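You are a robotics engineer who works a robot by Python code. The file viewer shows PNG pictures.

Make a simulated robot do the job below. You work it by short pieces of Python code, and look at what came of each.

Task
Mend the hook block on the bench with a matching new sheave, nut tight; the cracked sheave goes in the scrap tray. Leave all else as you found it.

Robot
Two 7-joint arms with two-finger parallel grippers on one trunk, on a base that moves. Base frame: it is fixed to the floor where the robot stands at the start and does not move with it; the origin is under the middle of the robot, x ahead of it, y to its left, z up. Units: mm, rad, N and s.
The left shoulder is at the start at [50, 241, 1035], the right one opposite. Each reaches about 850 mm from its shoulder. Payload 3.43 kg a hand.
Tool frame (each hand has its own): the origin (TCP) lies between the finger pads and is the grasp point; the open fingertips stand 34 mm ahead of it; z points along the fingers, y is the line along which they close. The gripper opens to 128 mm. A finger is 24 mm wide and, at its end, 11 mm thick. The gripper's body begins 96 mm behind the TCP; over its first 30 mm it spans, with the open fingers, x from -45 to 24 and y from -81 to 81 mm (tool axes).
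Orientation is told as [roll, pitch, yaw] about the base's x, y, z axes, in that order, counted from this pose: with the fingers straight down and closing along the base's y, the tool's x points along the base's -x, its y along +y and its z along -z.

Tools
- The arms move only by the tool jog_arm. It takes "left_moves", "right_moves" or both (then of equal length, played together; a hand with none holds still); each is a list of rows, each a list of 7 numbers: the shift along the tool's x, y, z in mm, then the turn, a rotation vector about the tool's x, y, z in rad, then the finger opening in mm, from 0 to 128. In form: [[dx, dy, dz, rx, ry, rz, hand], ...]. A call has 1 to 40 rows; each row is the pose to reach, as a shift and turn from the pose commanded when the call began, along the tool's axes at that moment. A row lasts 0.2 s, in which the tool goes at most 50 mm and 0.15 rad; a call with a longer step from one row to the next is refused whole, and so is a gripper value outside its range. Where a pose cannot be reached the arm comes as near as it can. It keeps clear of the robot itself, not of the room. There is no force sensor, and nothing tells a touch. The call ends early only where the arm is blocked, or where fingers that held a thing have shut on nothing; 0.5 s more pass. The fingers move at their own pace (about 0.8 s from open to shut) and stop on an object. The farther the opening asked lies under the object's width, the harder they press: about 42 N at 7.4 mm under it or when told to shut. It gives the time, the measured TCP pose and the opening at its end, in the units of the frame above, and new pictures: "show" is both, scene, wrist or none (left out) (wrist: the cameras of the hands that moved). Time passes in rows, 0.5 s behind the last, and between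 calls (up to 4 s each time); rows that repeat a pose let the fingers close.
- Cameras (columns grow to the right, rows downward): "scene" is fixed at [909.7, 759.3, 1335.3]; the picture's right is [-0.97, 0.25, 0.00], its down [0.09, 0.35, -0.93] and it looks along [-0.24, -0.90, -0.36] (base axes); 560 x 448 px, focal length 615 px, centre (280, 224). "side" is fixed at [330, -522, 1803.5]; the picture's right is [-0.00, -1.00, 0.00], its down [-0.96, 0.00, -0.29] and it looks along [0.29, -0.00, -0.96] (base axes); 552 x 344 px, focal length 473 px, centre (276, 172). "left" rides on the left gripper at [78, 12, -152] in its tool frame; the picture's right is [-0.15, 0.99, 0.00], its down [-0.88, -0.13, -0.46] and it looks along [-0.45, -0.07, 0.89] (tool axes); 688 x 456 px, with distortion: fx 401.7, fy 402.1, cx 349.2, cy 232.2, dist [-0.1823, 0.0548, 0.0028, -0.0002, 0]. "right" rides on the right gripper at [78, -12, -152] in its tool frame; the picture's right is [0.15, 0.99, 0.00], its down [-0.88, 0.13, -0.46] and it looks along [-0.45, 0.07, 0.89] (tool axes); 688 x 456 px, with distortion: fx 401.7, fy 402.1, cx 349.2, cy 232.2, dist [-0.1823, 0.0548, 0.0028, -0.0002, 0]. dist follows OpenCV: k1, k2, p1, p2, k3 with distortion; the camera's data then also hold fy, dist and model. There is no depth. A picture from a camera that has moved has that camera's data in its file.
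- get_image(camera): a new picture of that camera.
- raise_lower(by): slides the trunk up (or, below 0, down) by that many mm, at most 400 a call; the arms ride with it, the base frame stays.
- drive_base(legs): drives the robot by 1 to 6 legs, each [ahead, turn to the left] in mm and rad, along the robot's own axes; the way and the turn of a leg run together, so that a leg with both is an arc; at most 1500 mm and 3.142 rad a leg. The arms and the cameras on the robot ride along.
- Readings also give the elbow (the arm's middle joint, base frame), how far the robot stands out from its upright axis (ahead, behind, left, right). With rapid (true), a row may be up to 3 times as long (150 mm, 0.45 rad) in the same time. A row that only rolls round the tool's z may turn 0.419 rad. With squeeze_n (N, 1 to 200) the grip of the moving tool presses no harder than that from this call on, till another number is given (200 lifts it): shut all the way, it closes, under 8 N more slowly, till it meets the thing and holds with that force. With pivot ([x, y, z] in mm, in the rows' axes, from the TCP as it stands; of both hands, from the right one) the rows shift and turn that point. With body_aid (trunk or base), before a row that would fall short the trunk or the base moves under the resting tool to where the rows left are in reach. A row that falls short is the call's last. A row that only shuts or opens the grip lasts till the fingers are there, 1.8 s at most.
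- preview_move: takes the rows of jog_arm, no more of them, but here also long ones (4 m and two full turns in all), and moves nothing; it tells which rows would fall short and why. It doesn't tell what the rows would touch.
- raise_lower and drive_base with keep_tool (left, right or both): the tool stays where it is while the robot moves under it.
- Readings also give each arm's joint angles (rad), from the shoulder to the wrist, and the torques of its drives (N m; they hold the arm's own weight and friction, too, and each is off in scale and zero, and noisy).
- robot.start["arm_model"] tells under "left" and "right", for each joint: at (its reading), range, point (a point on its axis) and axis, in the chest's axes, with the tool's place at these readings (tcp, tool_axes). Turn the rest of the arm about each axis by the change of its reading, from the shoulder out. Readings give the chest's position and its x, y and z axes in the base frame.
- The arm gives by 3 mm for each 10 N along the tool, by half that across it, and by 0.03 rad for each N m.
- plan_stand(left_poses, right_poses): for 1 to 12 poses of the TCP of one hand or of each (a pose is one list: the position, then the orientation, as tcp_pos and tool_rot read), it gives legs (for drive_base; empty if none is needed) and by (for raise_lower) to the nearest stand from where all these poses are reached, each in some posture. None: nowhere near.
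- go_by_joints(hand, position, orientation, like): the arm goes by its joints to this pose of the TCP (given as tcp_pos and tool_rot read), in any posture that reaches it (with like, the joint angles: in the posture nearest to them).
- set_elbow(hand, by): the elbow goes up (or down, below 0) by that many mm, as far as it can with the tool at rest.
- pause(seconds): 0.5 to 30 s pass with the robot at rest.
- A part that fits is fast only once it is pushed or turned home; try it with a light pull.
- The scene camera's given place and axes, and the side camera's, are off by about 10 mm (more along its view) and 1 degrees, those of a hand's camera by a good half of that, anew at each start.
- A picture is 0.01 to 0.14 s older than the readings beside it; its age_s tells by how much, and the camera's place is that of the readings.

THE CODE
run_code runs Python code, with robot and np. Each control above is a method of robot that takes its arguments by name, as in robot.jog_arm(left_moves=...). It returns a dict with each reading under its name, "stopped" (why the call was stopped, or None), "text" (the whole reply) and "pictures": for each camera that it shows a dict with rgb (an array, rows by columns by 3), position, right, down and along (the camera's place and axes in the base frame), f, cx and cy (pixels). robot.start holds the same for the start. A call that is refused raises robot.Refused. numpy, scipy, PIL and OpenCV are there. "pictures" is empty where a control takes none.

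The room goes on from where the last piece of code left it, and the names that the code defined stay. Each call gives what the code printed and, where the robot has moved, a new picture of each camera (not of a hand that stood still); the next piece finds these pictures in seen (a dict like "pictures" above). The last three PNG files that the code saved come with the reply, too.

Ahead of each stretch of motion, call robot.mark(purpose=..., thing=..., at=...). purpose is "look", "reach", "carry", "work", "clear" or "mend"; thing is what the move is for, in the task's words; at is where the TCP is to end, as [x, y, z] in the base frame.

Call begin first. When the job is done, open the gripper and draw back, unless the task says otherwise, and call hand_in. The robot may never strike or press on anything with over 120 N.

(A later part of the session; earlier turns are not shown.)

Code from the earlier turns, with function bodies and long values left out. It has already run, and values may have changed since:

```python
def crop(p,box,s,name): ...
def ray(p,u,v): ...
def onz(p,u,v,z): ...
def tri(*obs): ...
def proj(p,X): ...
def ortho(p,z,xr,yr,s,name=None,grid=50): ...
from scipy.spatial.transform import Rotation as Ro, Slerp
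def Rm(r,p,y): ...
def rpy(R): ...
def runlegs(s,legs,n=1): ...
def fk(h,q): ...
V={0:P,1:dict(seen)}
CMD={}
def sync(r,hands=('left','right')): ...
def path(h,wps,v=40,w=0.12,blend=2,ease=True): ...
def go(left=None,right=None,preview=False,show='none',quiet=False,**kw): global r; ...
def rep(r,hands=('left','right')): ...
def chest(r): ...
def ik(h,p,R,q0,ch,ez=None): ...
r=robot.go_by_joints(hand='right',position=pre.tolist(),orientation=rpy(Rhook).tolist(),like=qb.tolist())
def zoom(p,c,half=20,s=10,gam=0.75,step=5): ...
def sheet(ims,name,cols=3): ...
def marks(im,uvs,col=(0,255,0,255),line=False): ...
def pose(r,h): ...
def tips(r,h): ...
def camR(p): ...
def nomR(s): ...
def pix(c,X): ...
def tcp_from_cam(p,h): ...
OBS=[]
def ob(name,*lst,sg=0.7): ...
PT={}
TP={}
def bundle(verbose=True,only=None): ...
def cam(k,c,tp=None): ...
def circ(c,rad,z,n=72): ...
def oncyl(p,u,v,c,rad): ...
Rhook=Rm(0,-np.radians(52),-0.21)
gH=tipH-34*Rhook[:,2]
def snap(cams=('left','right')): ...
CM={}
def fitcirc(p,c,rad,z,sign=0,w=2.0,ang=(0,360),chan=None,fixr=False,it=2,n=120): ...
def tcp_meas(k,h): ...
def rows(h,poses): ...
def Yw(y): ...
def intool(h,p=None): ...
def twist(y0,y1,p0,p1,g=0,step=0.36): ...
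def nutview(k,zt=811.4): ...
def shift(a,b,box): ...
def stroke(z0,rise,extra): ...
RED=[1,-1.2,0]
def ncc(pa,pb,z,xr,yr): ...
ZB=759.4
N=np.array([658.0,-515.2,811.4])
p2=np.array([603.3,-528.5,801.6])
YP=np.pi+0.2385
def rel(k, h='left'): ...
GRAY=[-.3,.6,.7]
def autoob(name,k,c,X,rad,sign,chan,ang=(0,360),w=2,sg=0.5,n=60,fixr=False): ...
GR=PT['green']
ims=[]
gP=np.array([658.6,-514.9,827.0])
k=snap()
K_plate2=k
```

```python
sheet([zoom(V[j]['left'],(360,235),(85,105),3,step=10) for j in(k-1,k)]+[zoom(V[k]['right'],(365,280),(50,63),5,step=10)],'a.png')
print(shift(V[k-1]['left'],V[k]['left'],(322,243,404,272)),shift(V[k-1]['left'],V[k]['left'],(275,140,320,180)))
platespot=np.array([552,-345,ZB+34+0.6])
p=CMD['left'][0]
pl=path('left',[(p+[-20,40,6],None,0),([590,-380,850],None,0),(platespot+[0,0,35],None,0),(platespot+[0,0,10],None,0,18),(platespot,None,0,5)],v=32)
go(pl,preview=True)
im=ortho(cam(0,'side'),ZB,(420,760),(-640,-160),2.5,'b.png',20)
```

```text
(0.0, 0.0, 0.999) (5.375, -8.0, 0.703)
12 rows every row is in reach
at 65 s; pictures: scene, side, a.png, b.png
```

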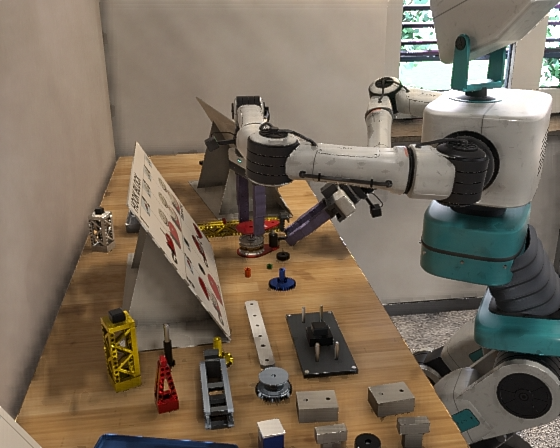

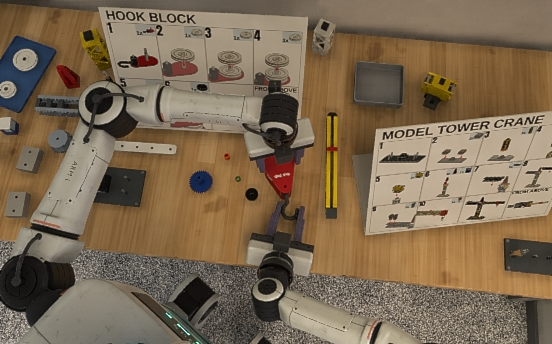

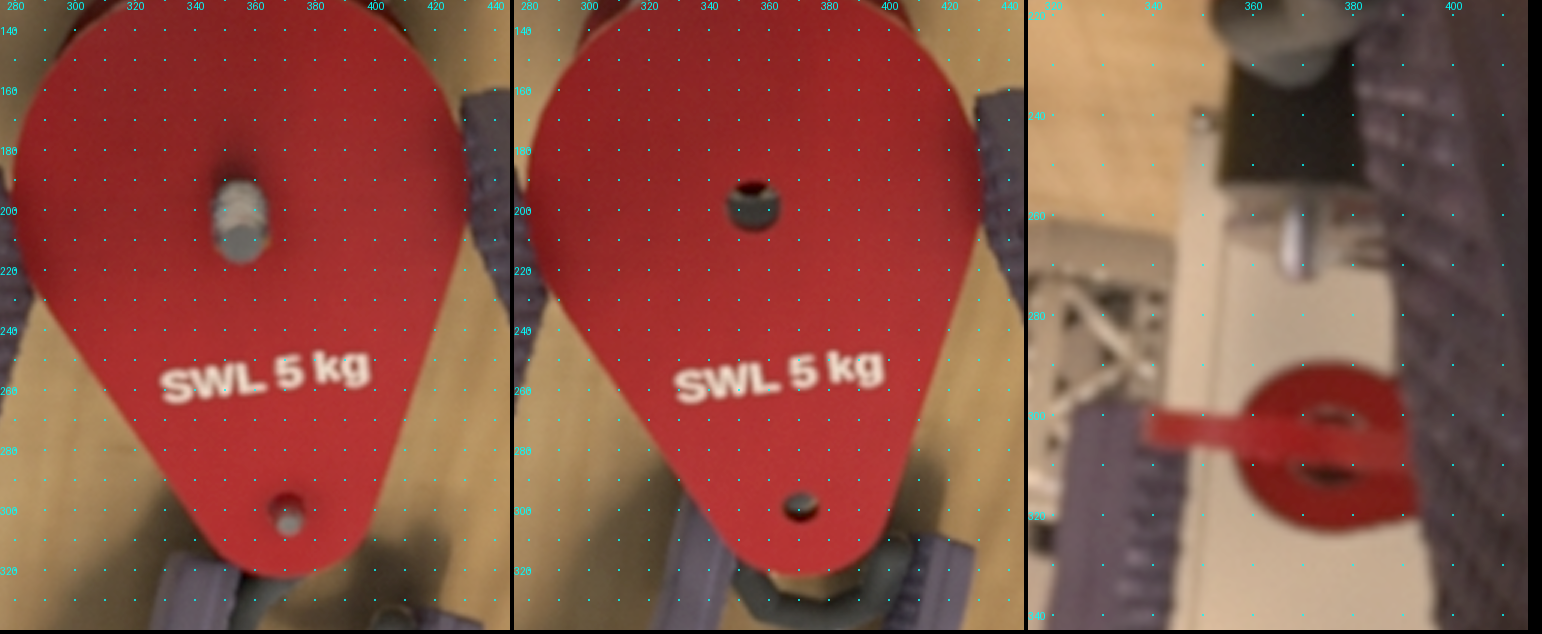

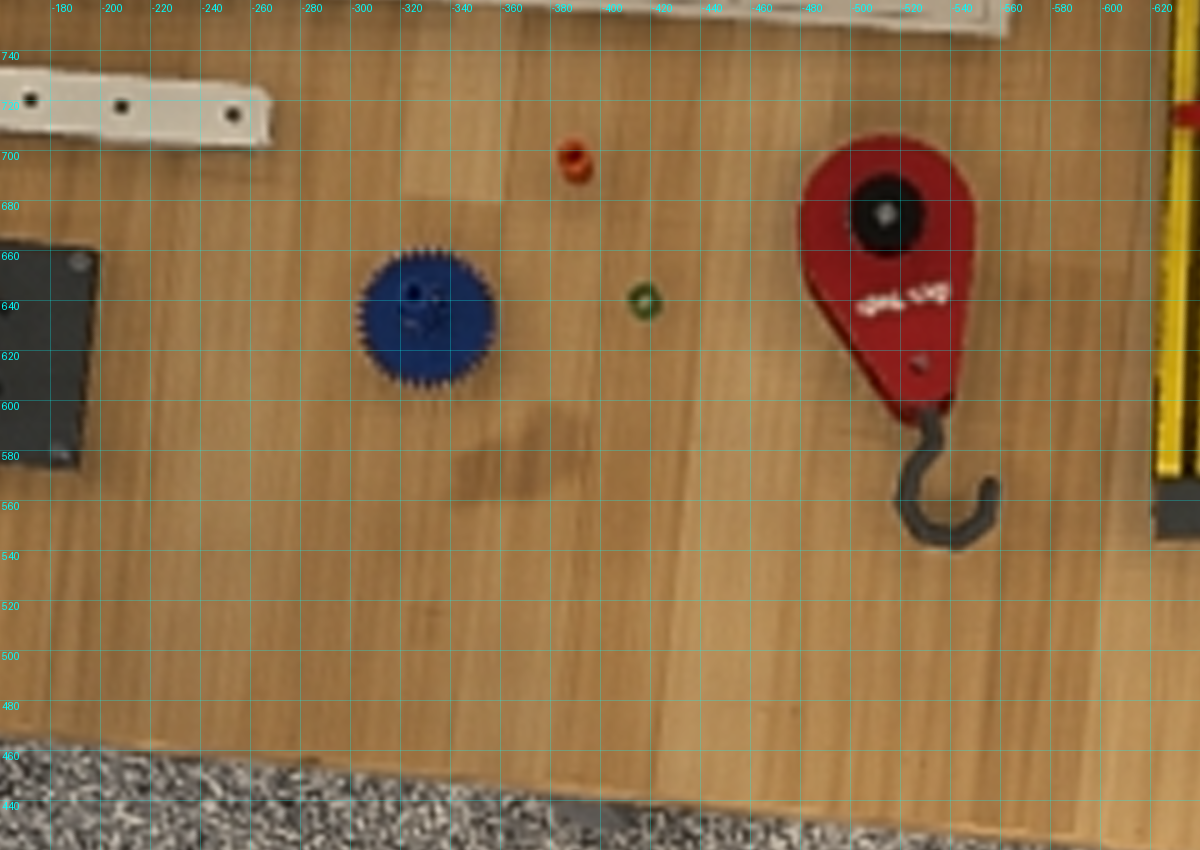

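```python
robot.mark(purpose="carry",thing="top plate of the hook block",at=platespot.tolist())
go(pl)
k=snap();print(k,tcp_meas(k,'left')[0],shift(V[K_plate2]['left'],V[k]['left'],(322,243,404,272)))
rr=cam(k,'right');print(proj(rr,platespot-[0,0,34]))
zoom(rr,(628,195),(60,40),8,step=10).save('a.png')
```

```text
left t 67.5 pos [550.2, -345.4, 793.5] rot [0.0, 0.003, -2.901] err [-1.8 -0.4 -0.5] [ 1. -3.  2.] gap 68.5 
  q [1.567, 0.902, -1.599, 2.32, -1.593, 1.552, 2.363] tq [12.92, 1.11, 6.5, 1.68, 0.03, -0.04, 0.11] elbow [689.1, -79.4, 1037.8] chest [188.6, -270.7, 1038.5]
16 [ 550.2 -345.   793.1] (0.0, 0.0, 0.999)
[[758.9 208.8]]
at 67 s; pictures: scene, left, side, a.png
```

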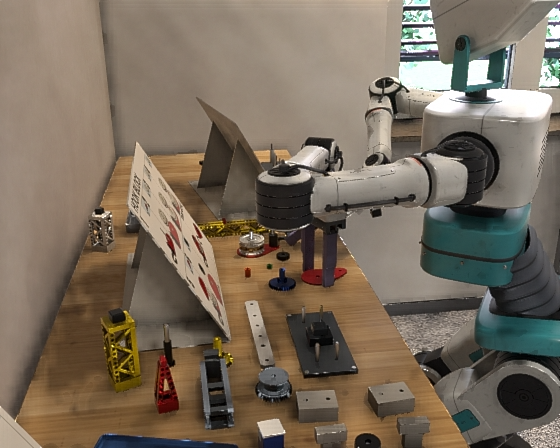

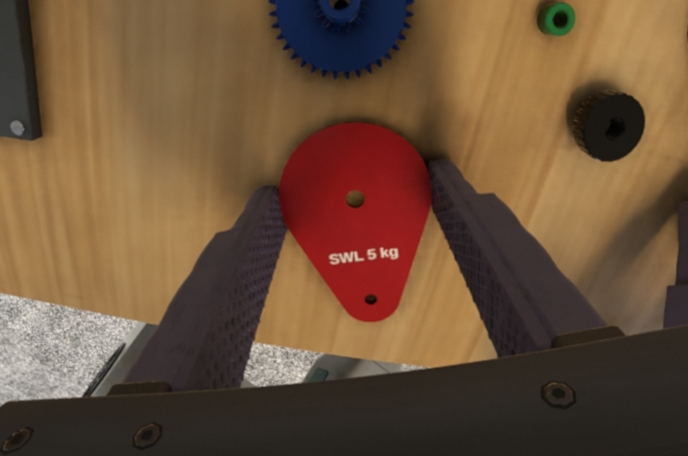

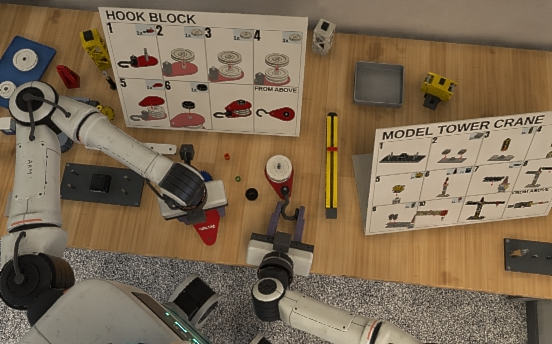

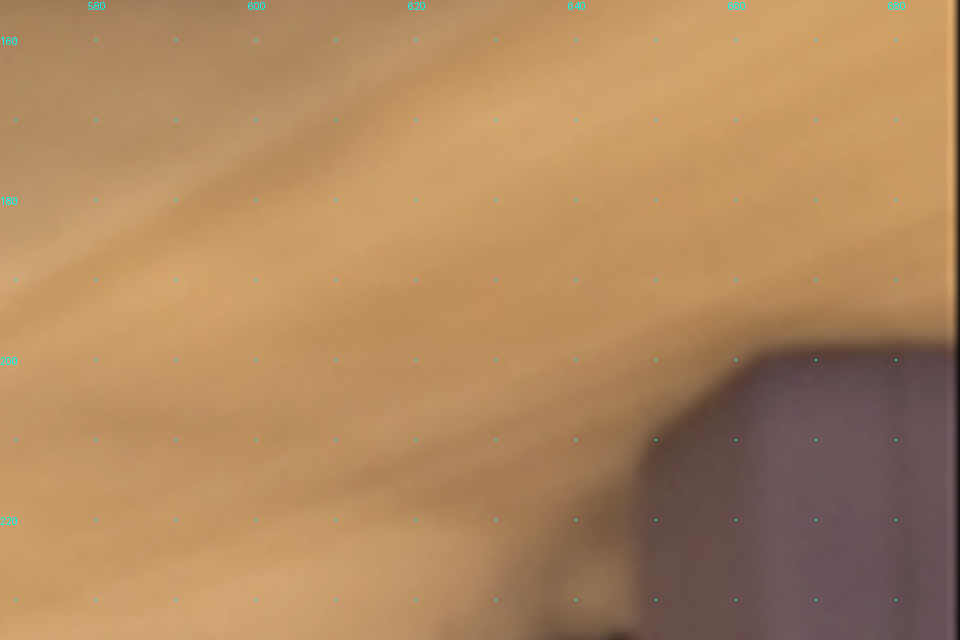

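```python
p=CMD['left'][0].copy();K_plate3=k
robot.mark(purpose="clear",thing="top plate of the hook block",at=(p+[0,0,55]).tolist())
go([[p,CMD['left'][1],84]],quiet=True)
YS=3.1
hS=np.array([658.6,-514.9,852])
robot.mark(purpose="reach",thing="top sheave",at=[658.6,-514.9,819])
go(path('left',[(p+[0,0,20],None,84,18),(p+[5,-5,62],None,84),(hS+[0,15,8],Yw(YS),76),(hS,None,76)],v=32))
k=snap();print(k,tcp_meas(k,'left')[0])
l=cam(k,'left')
print(fitcirc(l,N,29,793,-1,chan=[0,.5,.5],w=3,it=3,ang=(100,280)),fitcirc(l,N,3,810.9,0,w=1.5,it=3))
sheet([zoom(l,(355,205),(85,105),5,step=10,gam=1),zoom(V[k]['right'],(385,250),(70,65),6,step=10)],'a.png')
```

```text
left t 71.0 pos [657.6, -515.4, 851.6] rot [-0.001, -0.001, 3.099] err [-1.  -0.5 -0.4] [ 1.  1. -1.] gap 74.7 
  q [1.642, 0.45, -1.525, 1.445, -1.515, 1.656, 1.66] tq [19.67, 1.65, 7.71, 1.58, 0.01, -0.05, 0.12] elbow [678.2, -216.0, 1061.7] chest [188.4, -270.5, 1040.8]
17 [ 656.8 -515.2  851.7]
[657.32, -515.2, 29.09, 0.03] [657.26, -515.34, 3.11, 0.16]
at 71 s; pictures: scene, left, side, a.png
```

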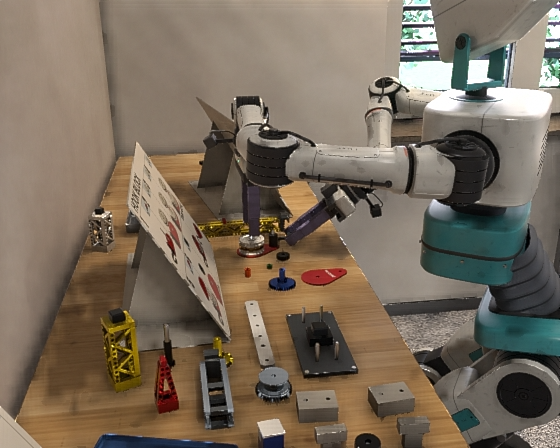

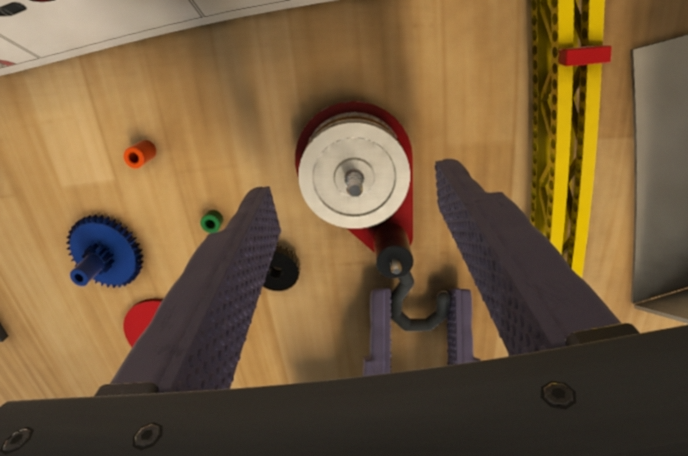

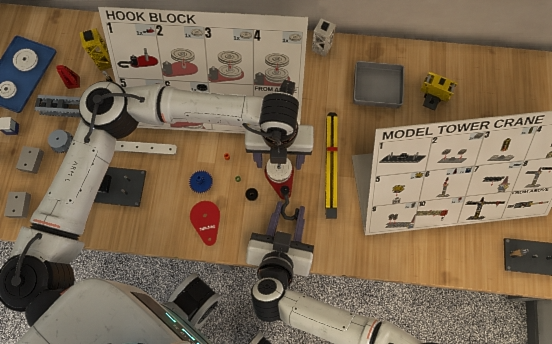

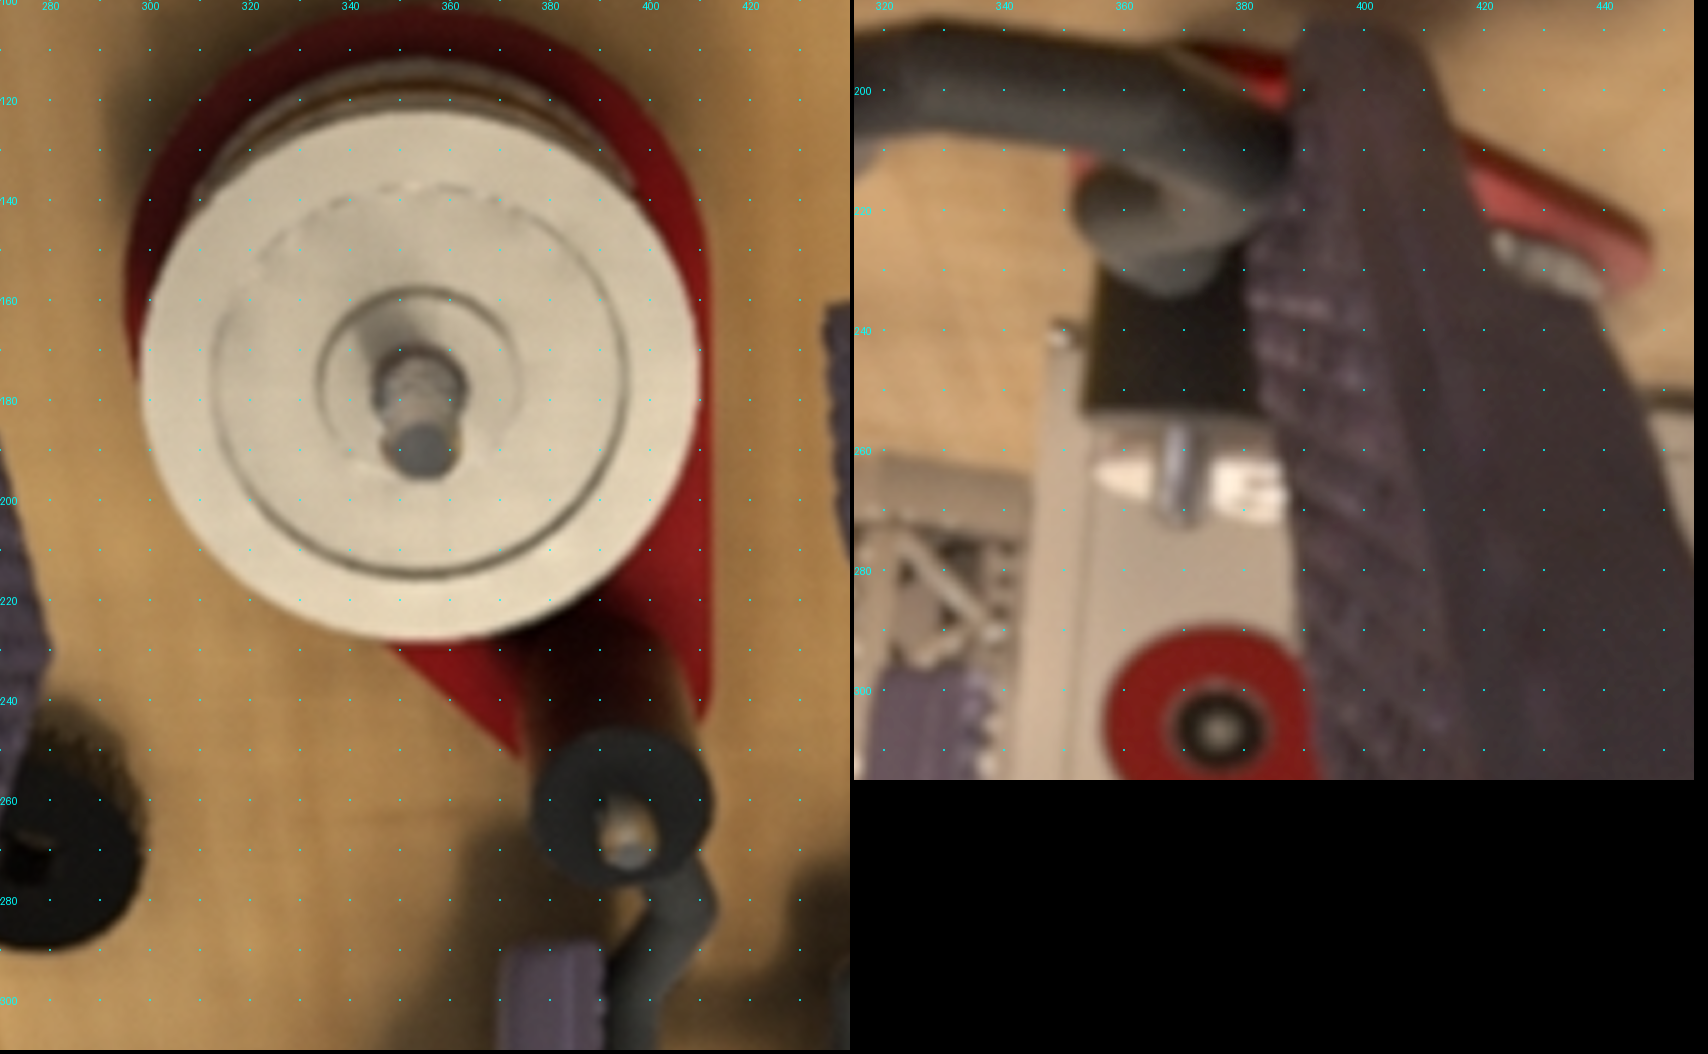

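```python
gS=np.array([659.0,-514.9,819.3]);K_s0=k
go(path('left',[(gS+[0,0,10],None,72),(gS,None,68,8)],v=16)+[[gS,Yw(YS),62],[gS,Yw(YS),0],[gS,Yw(YS),0]])
k=snap();K_s1=k;print(k,tcp_meas(k,'left')[0])
sheavespot=np.array([632,-250,ZB+34+1.8])
robot.mark(purpose="carry",thing="top sheave",at=sheavespot.tolist())
go([[gS+[0,0,d],Yw(YS),0] for d in(2,6,12,20,29,38)])
k=snap();K_s2=k;print(k,tcp_meas(k,'left')[0])
sheet([zoom(V[j]['left'],(355,195),(75,90),3.5,step=10,gam=1) for j in(k-1,k)]+[zoom(V[j]['right'],(365,280),(44,52),6,step=10) for j in(k-1,k)],'a.png',2)
```

```text
left t 73.6 pos [657.5, -514.8, 818.9] rot [0.001, -0.001, 3.099] err [-1.5  0.1 -0.4] [-1.  1. -1.] gap 56.3 
  q [1.588, 0.457, -1.552, 1.456, -1.557, 1.6, 1.662] tq [18.98, 1.7, 7.28, 1.26, 0.14, 0.06, 0.06] elbow [679.9, -216.1, 1046.1] chest [188.4, -270.5, 1040.8]
18 [ 657.4 -514.5  818. ]
left t 75.2 pos [657.6, -514.2, 857.9] rot [0.001, 0.001, 3.099] err [-1.4  0.7  0.6] [-1. -1. -1.] gap 56.3 
  q [1.648, 0.454, -1.517, 1.443, -1.511, 1.667, 1.658] tq [19.96, 0.68, 7.91, 0.98, 0.18, 0.12, 0.05] elbow [676.4, -216.5, 1061.8] chest [188.4, -270.5, 1040.8]
19 [ 657.5 -514.1  857.2]
at 75 s; pictures: scene, left, side, a.png
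```

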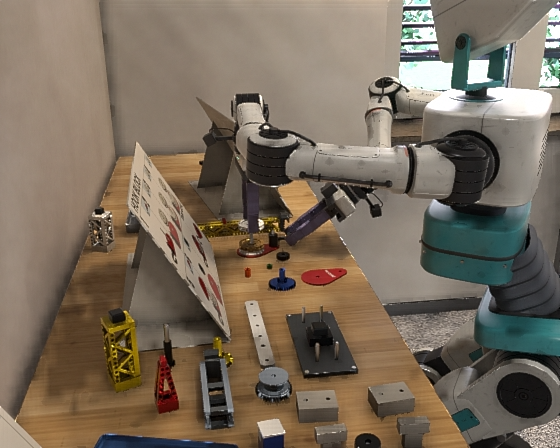

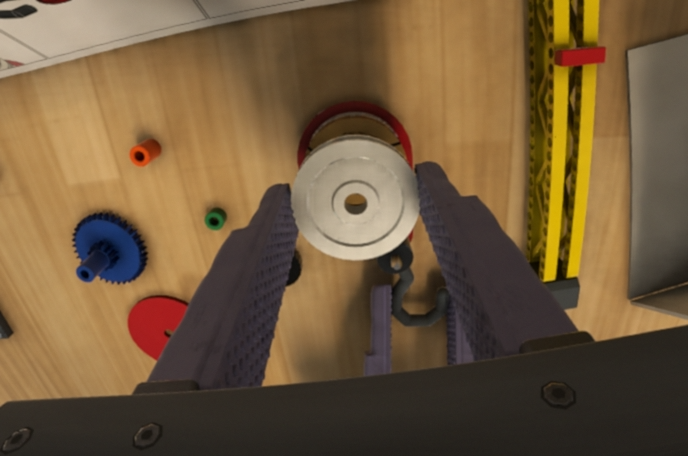

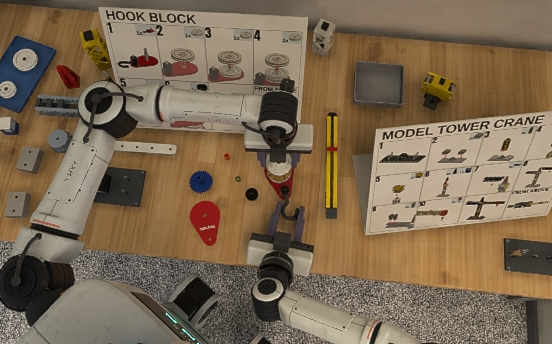

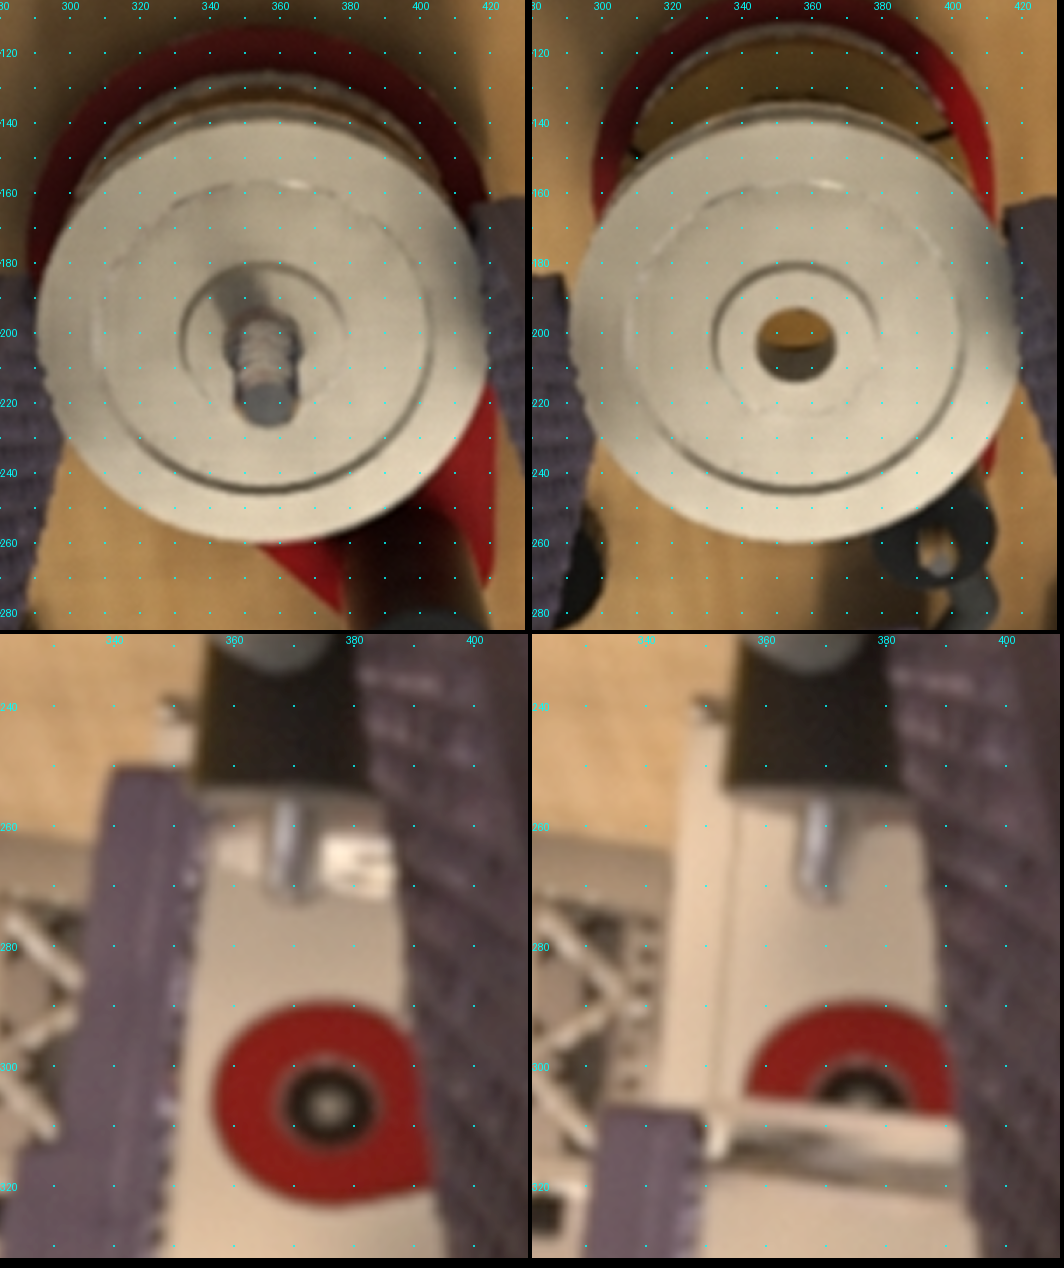

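```python
p=CMD['left'][0]
sheavespot=np.array([632,-250,ZB+34+2.2]);YS2=1.85
pl=path('left',[([634,-275,860],Yw(YS2),0),(sheavespot+[0,0,40],None,0),(sheavespot+[0,0,10],None,0,18),(sheavespot,None,0,5)],v=36,w=0.14)
go(pl,preview=True)
go(pl)
k=snap(('left','right','side'));K_s3=k;print(k,tcp_meas(k,'left')[0],shift(V[K_s2]['left'],V[k]['left'],(315,215,400,255)))
s0=cam(0,'side');c0=cam(0,'scene')
print('b1 TR',tri((s0,308,17),(c0,135,143)),'b1 TL',tri((s0,99,7),(c0,128,203)),'b2',tri((s0,376,129),(c0,236.5,124)))
for n,(u,v,z) in dict(big=(24.5,59,772),small=(5.8,88.6,772)).items(): print(n,onz(s0,u,v,z))
sheet([zoom(s0,(380,83),36,7),zoom(c0,(125,225),36,7),zoom(V[k]['side'],(279,172),28,9),zoom(cam(2,'right'),(240,225),50,5)],'a.png',2)
```

```text
16 rows every row is in reach
left t 78.5 pos [630.7, -249.0, 795.6] rot [0.005, -0.007, 1.851] err [-1.3  1.  -0. ] [5. 7. 1.] gap 56.3 
  q [1.508, 1.347, -1.524, 2.318, -1.585, 1.574, 0.386] tq [8.91, 2.18, 6.08, 1.94, 0.1, -0.08, 0.06] elbow [643.3, 51.2, 1029.6] chest [189.3, -271.7, 1036.4]
20 [ 630.8 -249.4  794.6] (0.125, 0.0, 0.636)
b1 TR (array([ 897.5, -574.6, 1019.1]), [np.float64(0.5), np.float64(0.5)]) b1 TL (array([ 921. , -156.6, 1024.1]), [np.float64(1.4), np.float64(1.4)]) b2 (array([ 653.2, -693.2, 1022.7]), [np.float64(2.0), np.float64(2.0)])
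big [952.8 130.6 772. ]
small [869.7 164.  772. ]
at 79 s; pictures: scene, left, side, a.png
```

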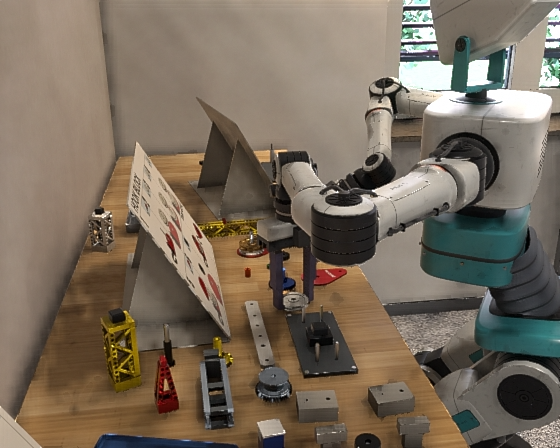

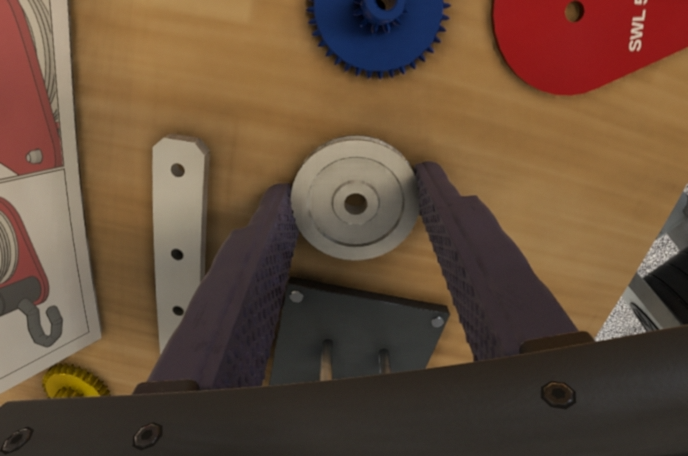

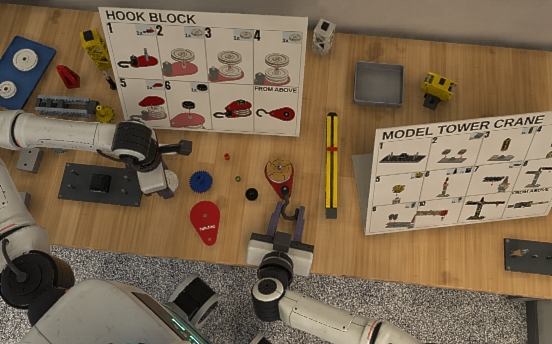

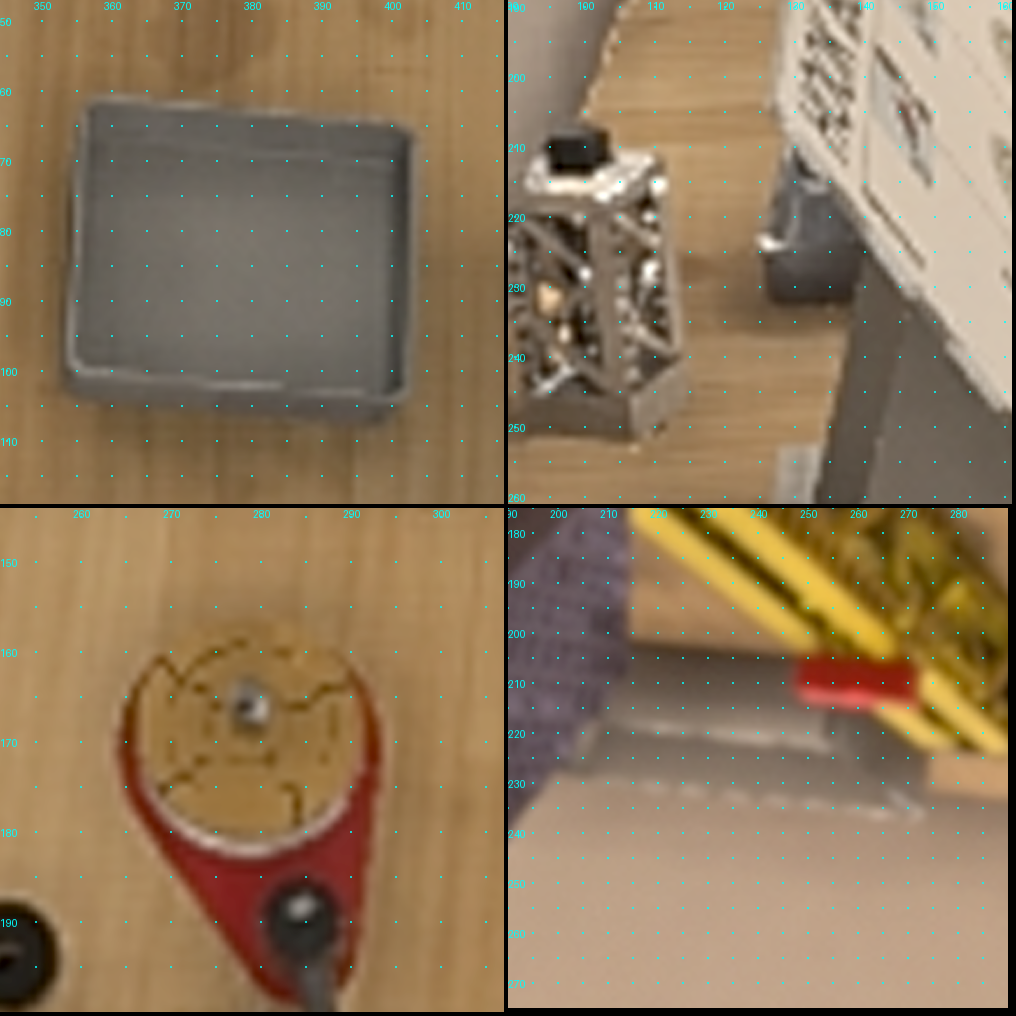

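```python
p=CMD['left'][0].copy()
robot.mark(purpose="clear",thing="top sheave",at=(p+[0,0,60]).tolist())
go([[p,CMD['left'][1],72]],quiet=True)
gC=np.array([659.2,-515.0,809.6])
robot.mark(purpose="reach",thing="cracked sheave",at=gC.tolist())
go(path('left',[(p+[0,0,20],None,72,18),(p+[0,-3,66],Yw(2.0),74),(gC+[0,12,52],Yw(YS),74),(gC+[0,0,30],None,72,20)],v=36,w=0.14))
k=snap();K_c0=k;print(k,tcp_meas(k,'left')[0])
l=rel(k)
print(fitcirc(l,N,29,783.2,-1,chan=[0,1,0],w=3,it=3,ang=(100,280)),fitcirc(l,N,3,810.9,0,w=1.5,it=3))
sheet([zoom(l,(355,205),(85,105),5,step=10,gam=1)],'a.png')
```

```text
left t 82.4 pos [659.3, -515.5, 839.3] rot [-0.002, 0.002, 3.101] err [ 0.1 -0.5 -0.3] [ 2. -2.  1.] gap 72.5 
  q [1.623, 0.454, -1.534, 1.449, -1.532, 1.639, 1.662] tq [19.5, 1.68, 7.78, 1.47, 0.0, -0.09, 0.04] elbow [677.5, -213.9, 1055.0] chest [187.7, -270.3, 1039.3]
21 [ 658.3 -514.7  838.5]
[658.02, -515.56, 28.8, 0.07] [658.32, -515.23, 2.96, 0.1]
at 82 s; pictures: scene, left, side, a.png
```

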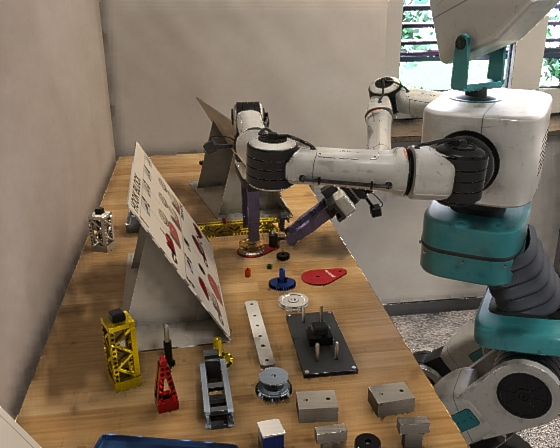

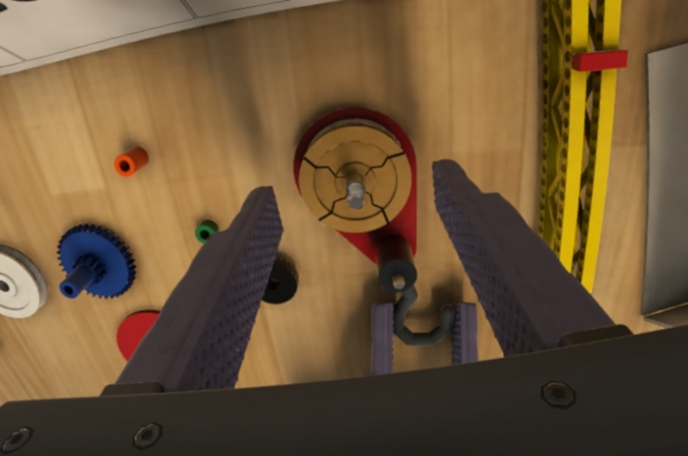

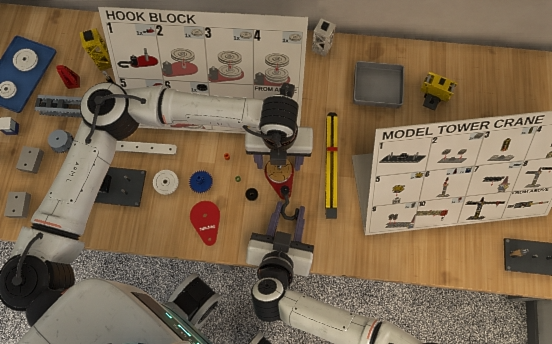

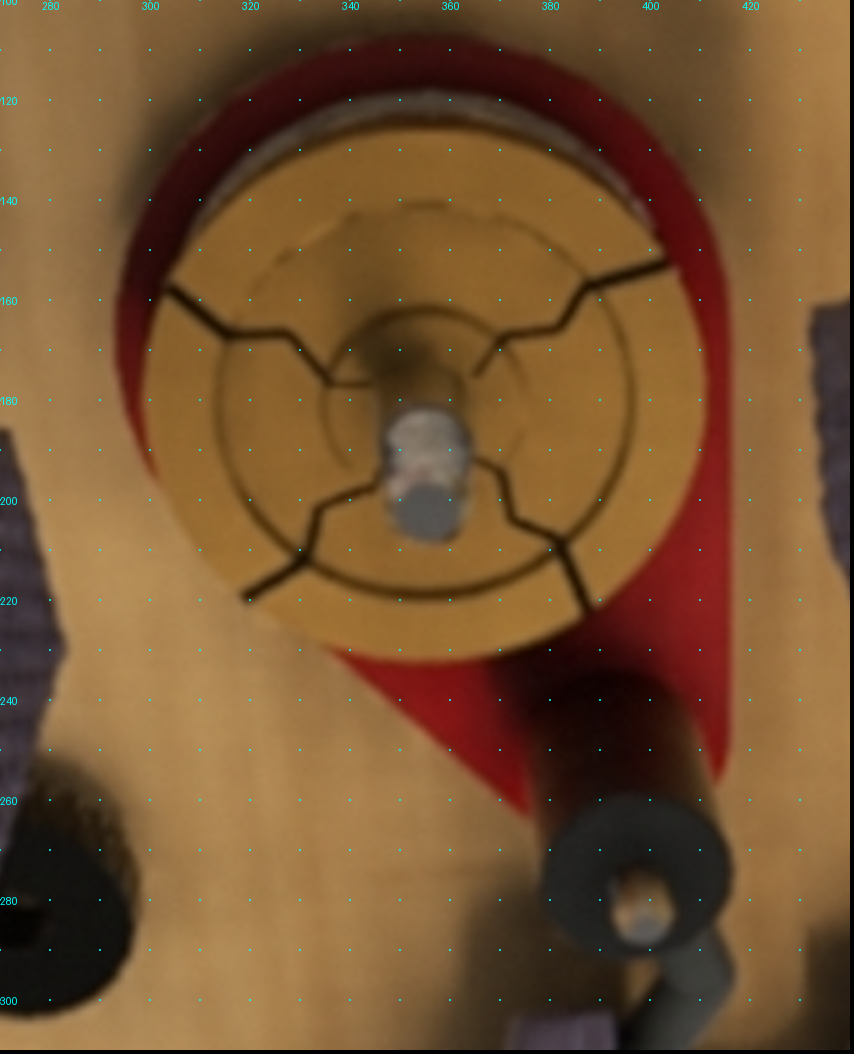

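```python
gC=np.array([658.6,-515.2,809.8])
go(path('left',[(gC+[0,0,10],None,70),(gC,None,66,8)],v=16)+[[gC,Yw(YS),61],[gC,Yw(YS),50],[gC,Yw(YS),50]])
k=snap();K_c1=k;print(k,tcp_meas(k,'left')[0])
robot.mark(purpose="carry",thing="cracked sheave",at=[872,-757,802])
go([[gC+[0,0,d],Yw(YS),50] for d in(2,6,12,19,27,37,48)])
k=snap();K_c2=k;print(k,tcp_meas(k,'left')[0])
sheet([zoom(V[j]['left'],(355,195),(75,90),3.5,step=10,gam=1) for j in(k-1,k)],'a.png',2)
for z in (786,):
    print([onz(s0,u,v,z) for u,v in[(356.5,61),(403,65),(402,103.5),(354,99.5)]])
print(onz(s0,378,106,ZB),onz(s0,378,102,786))
```

```text
left t 84.6 pos [658.3, -514.2, 809.6] rot [-0.001, 0.004, 3.1] err [-0.3  1.  -0.2] [ 1. -4.  0.] gap 56.4 
  q [1.576, 0.457, -1.557, 1.461, -1.571, 1.588, 1.667] tq [19.24, 1.34, 7.65, 1.23, 0.13, 0.01, 0.05] elbow [681.7, -216.8, 1039.7] chest [187.7, -270.2, 1039.3]
22 [ 657.4 -514.5  809.5]
left t 86.3 pos [657.4, -515.2, 857.8] rot [-0.001, 0.004, 3.1] err [-1.2  0.   0. ] [ 1. -4.  0.] gap 56.4 
  q [1.649, 0.45, -1.515, 1.445, -1.515, 1.672, 1.662] tq [19.81, 0.7, 7.48, 0.93, 0.24, 0.13, 0.02] elbow [677.6, -215.4, 1061.8] chest [187.6, -270.2, 1039.3]
23 [ 656.7 -514.8  857.2]
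[array([ 934.8, -707.6,  786. ]), array([ 923.1, -821.6,  786. ]), array([ 818.9, -811.1,  786. ]), array([ 829.9, -696.5,  786. ])]
[ 825.  -759.1  759.4] [ 823.1 -753.8  786. ]
at 86 s; pictures: scene, left, side, a.png
```

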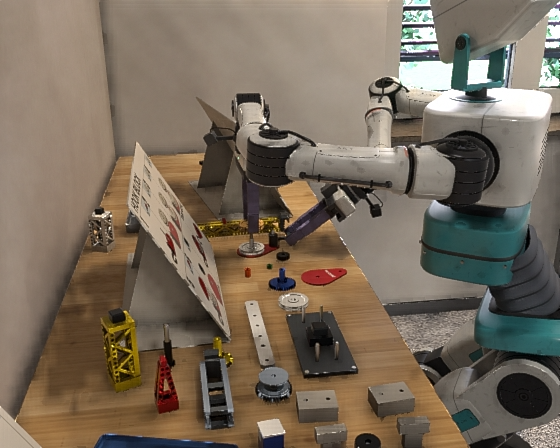

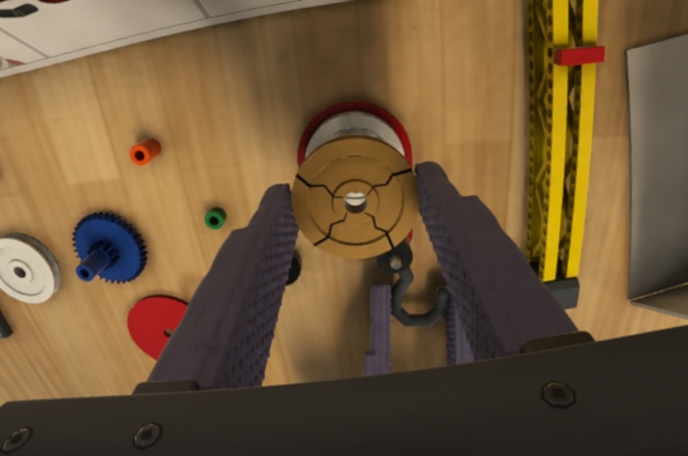

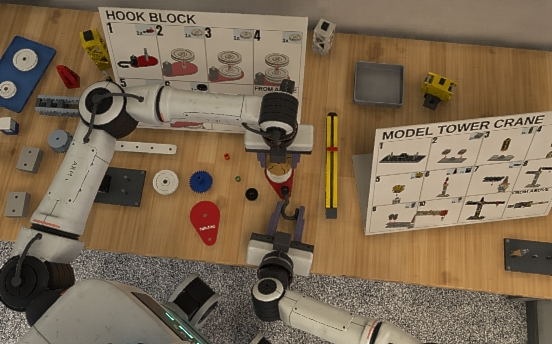

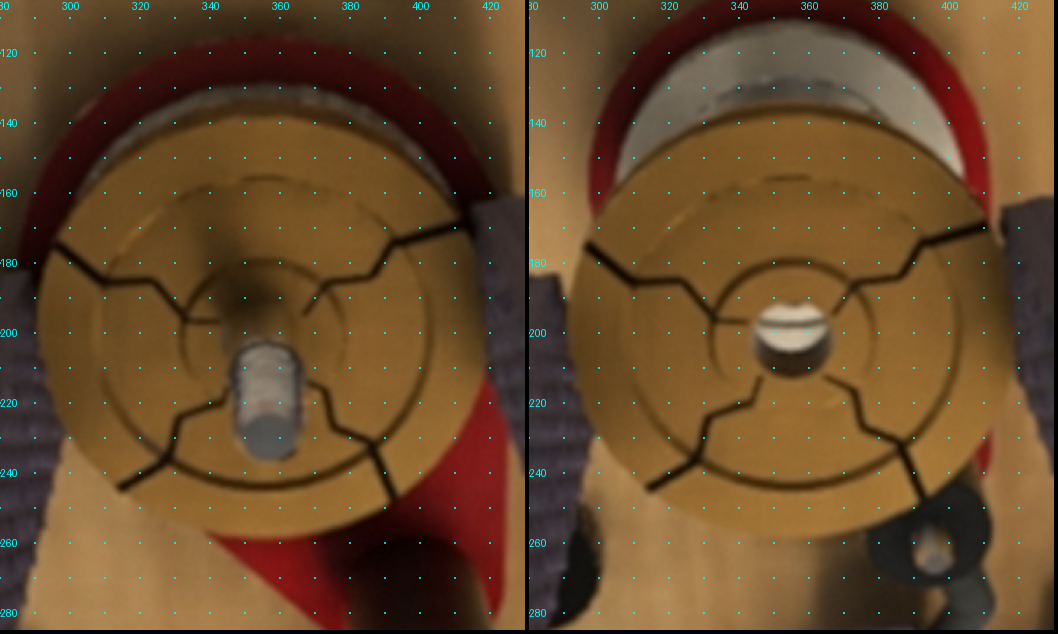

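```python
print('leg',onz(cam(1,'right'),520,107,0),onz(cam(0,'right'),349,147,0))
backH=gH+[-34,7,44]
robot.mark(purpose="clear",thing="hook of the hook block",at=backH.tolist())
go(right=[[gH,Rhook,64]],quiet=True)
go(right=path('right',[(backH,None,66)],v=18))
k=snap();print(k,shift(V[K_c2]['left'],V[k]['left'],(378,250,415,280)),shift(V[K_c2]['left'],V[k]['left'],(310,95,400,125)))
BASE0=r['robot x, y, heading'];print(BASE0,r['stands out'])
robot.mark(purpose="carry",thing="cracked sheave",at=[866,-756,802])
r=robot.drive_base(legs=[[0,-0.94]],keep_tool='left')
print(r['text'])
```

```text
leg [ 508.9 -339.6    0. ] [ 498.5 -323.     0. ]
right t 88.8 pos [508.9, -530.2, 838.9] rot [0.005, -0.91, -0.214] err [ 2.1 -1.8 -0. ] [ 2. -3. -0.] gap 64.7 
  q [1.772, 0.396, -1.972, 2.391, -2.641, 1.288, -1.333] tq [11.42, 0.14, 5.1, -0.3, -0.73, 0.24, -0.05] elbow [220.2, -752.1, 1091.1] chest [187.7, -270.2, 1039.3]
24 (0.5, -0.125, 0.847) (0.375, 0.125, 0.997)
[188.8, -271.9, -0.707] [606.0, 280.0, 421.0, 412.0]
time_s: 96.8
left_tcp_pos: [659.5, -510.7, 858.7]
left_tool_rot: [0.0, 0.0, 3.105]
left_finger_gap: 56.4
left_joint angles: [1.724, 2.077, -1.468, 2.26, -1.477, 1.799, 1.791]
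left_joint torques: [-0.02, 0.07, 6.09, 1.14, 0.1, -0.03, 0.02]
left_elbow: [713.4, -224.8, 1025.7]
right_tcp_pos: [172.0, -679.8, 838.3]
right_tool_rot: [-0.002, -0.904, -1.139]
right_finger_gap: 64.7
right_joint angles: [1.766, 0.396, -1.974, 2.388, -2.641, 1.285, -1.34]
right_joint torques: [11.47, 0.95, 4.78, -0.12, -0.9, 0.15, -0.04]
right_elbow: [-176.6, -585.2, 1090.1]
trunk travel left (down, up): [-213.0, 188.0]
robot x, y, heading: [186.9, -271.8, -1.64]
stands out: [460.0, 280.0, 587.0, 412.0]
chest position: [188.1, -270.3, 1042.1]
chest axes: [[-0.0668, -0.9978, 0.0001], [0.9978, -0.0668, -0.0001], [0.0001, 0.0001, 1.0]]
at 97 s; pictures: scene, right, left, side
```

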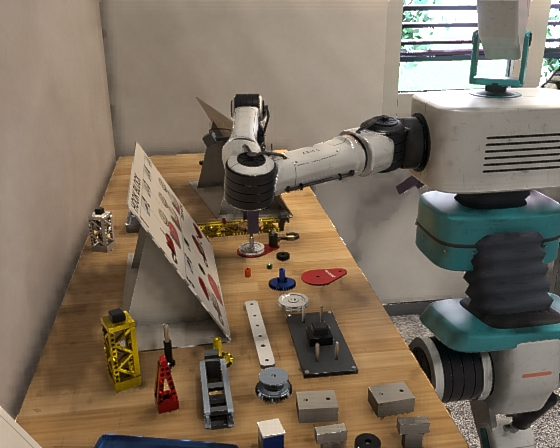

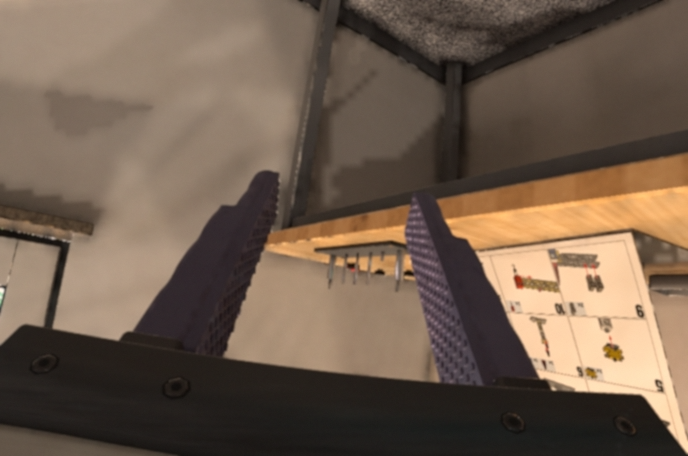

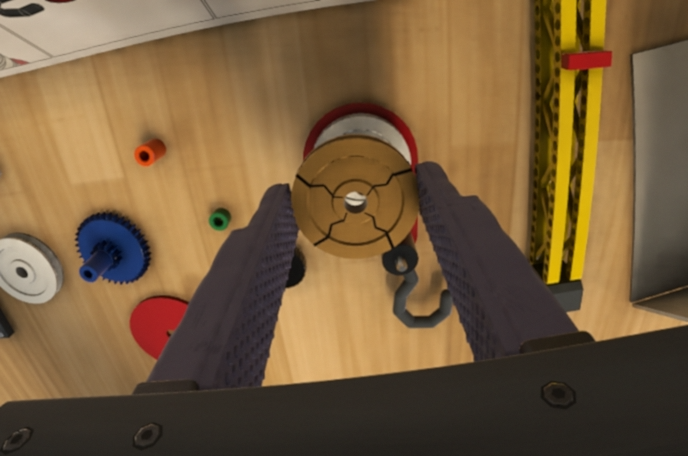

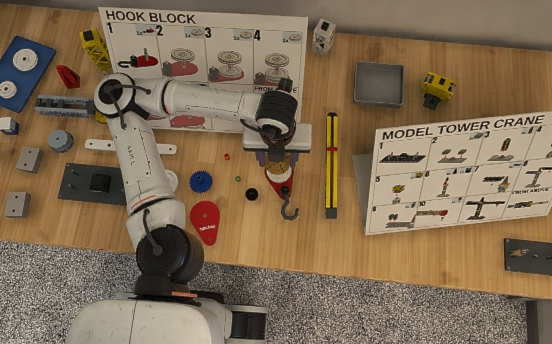

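```python
k=snap()
def resync(k,hands=('left','right')):
    for h in hands:
        a,A=tcp_meas(k,h);CMD[h]=[a,A,CMD[h][2]];print(h,a,rpy(A).round(4).tolist())
resync(k)
CMD['left'][1]=Yw(rpy(CMD['left'][1])[2])
def tilt(R,ang,hd): return Ro.from_rotvec(ang*np.array([np.sin(hd),-np.cos(hd),0])).as_matrix()@R
Rsc=tilt(Yw(3.04),0.08,-0.1);print(Rsc[:,2].round(3).tolist())
tipSc=np.array([868,-757,ZB+2+4.5]);gSc=tipSc-34*Rsc[:,2]
pl=path('left',[([772,-640,874],None,50),(gSc+[0,0,60],Rsc,50),(gSc+[0,0,45],Rsc,50,20)],v=34)
go(pl+[[gSc+[0,0,20],Rsc,50],[gSc,Rsc,50]],preview=True)
go(pl)
k=snap(('left','side'));l=cam(k,'left')
ortho(l,785,(790,980),(-850,-660),4,'a.png',10)
```

```text
left [ 659.4 -511.1  857.3] [0.001, 0.0009, 3.1055]
right [ 171.5 -680.4  837.9] [-0.0016, -0.9039, -1.1392]
[0.08, -0.008, -0.997]
15 rows every row is in reach
left t 99.9 pos [865.6, -757.0, 843.2] rot [0.004, 0.087, 3.039] err [ 0.3 -0.3 -1.6] [-5. -7. -1.] gap 56.4 
  q [1.625, 1.152, -1.477, 0.613, -1.747, 1.623, 0.986] tq [13.31, 0.05, 3.69, 1.93, -0.01, -0.05, 0.14] elbow [692.8, -500.7, 1048.9] chest [188.1, -270.4, 1041.7]
at 100 s; pictures: scene, left, side, a.png
```

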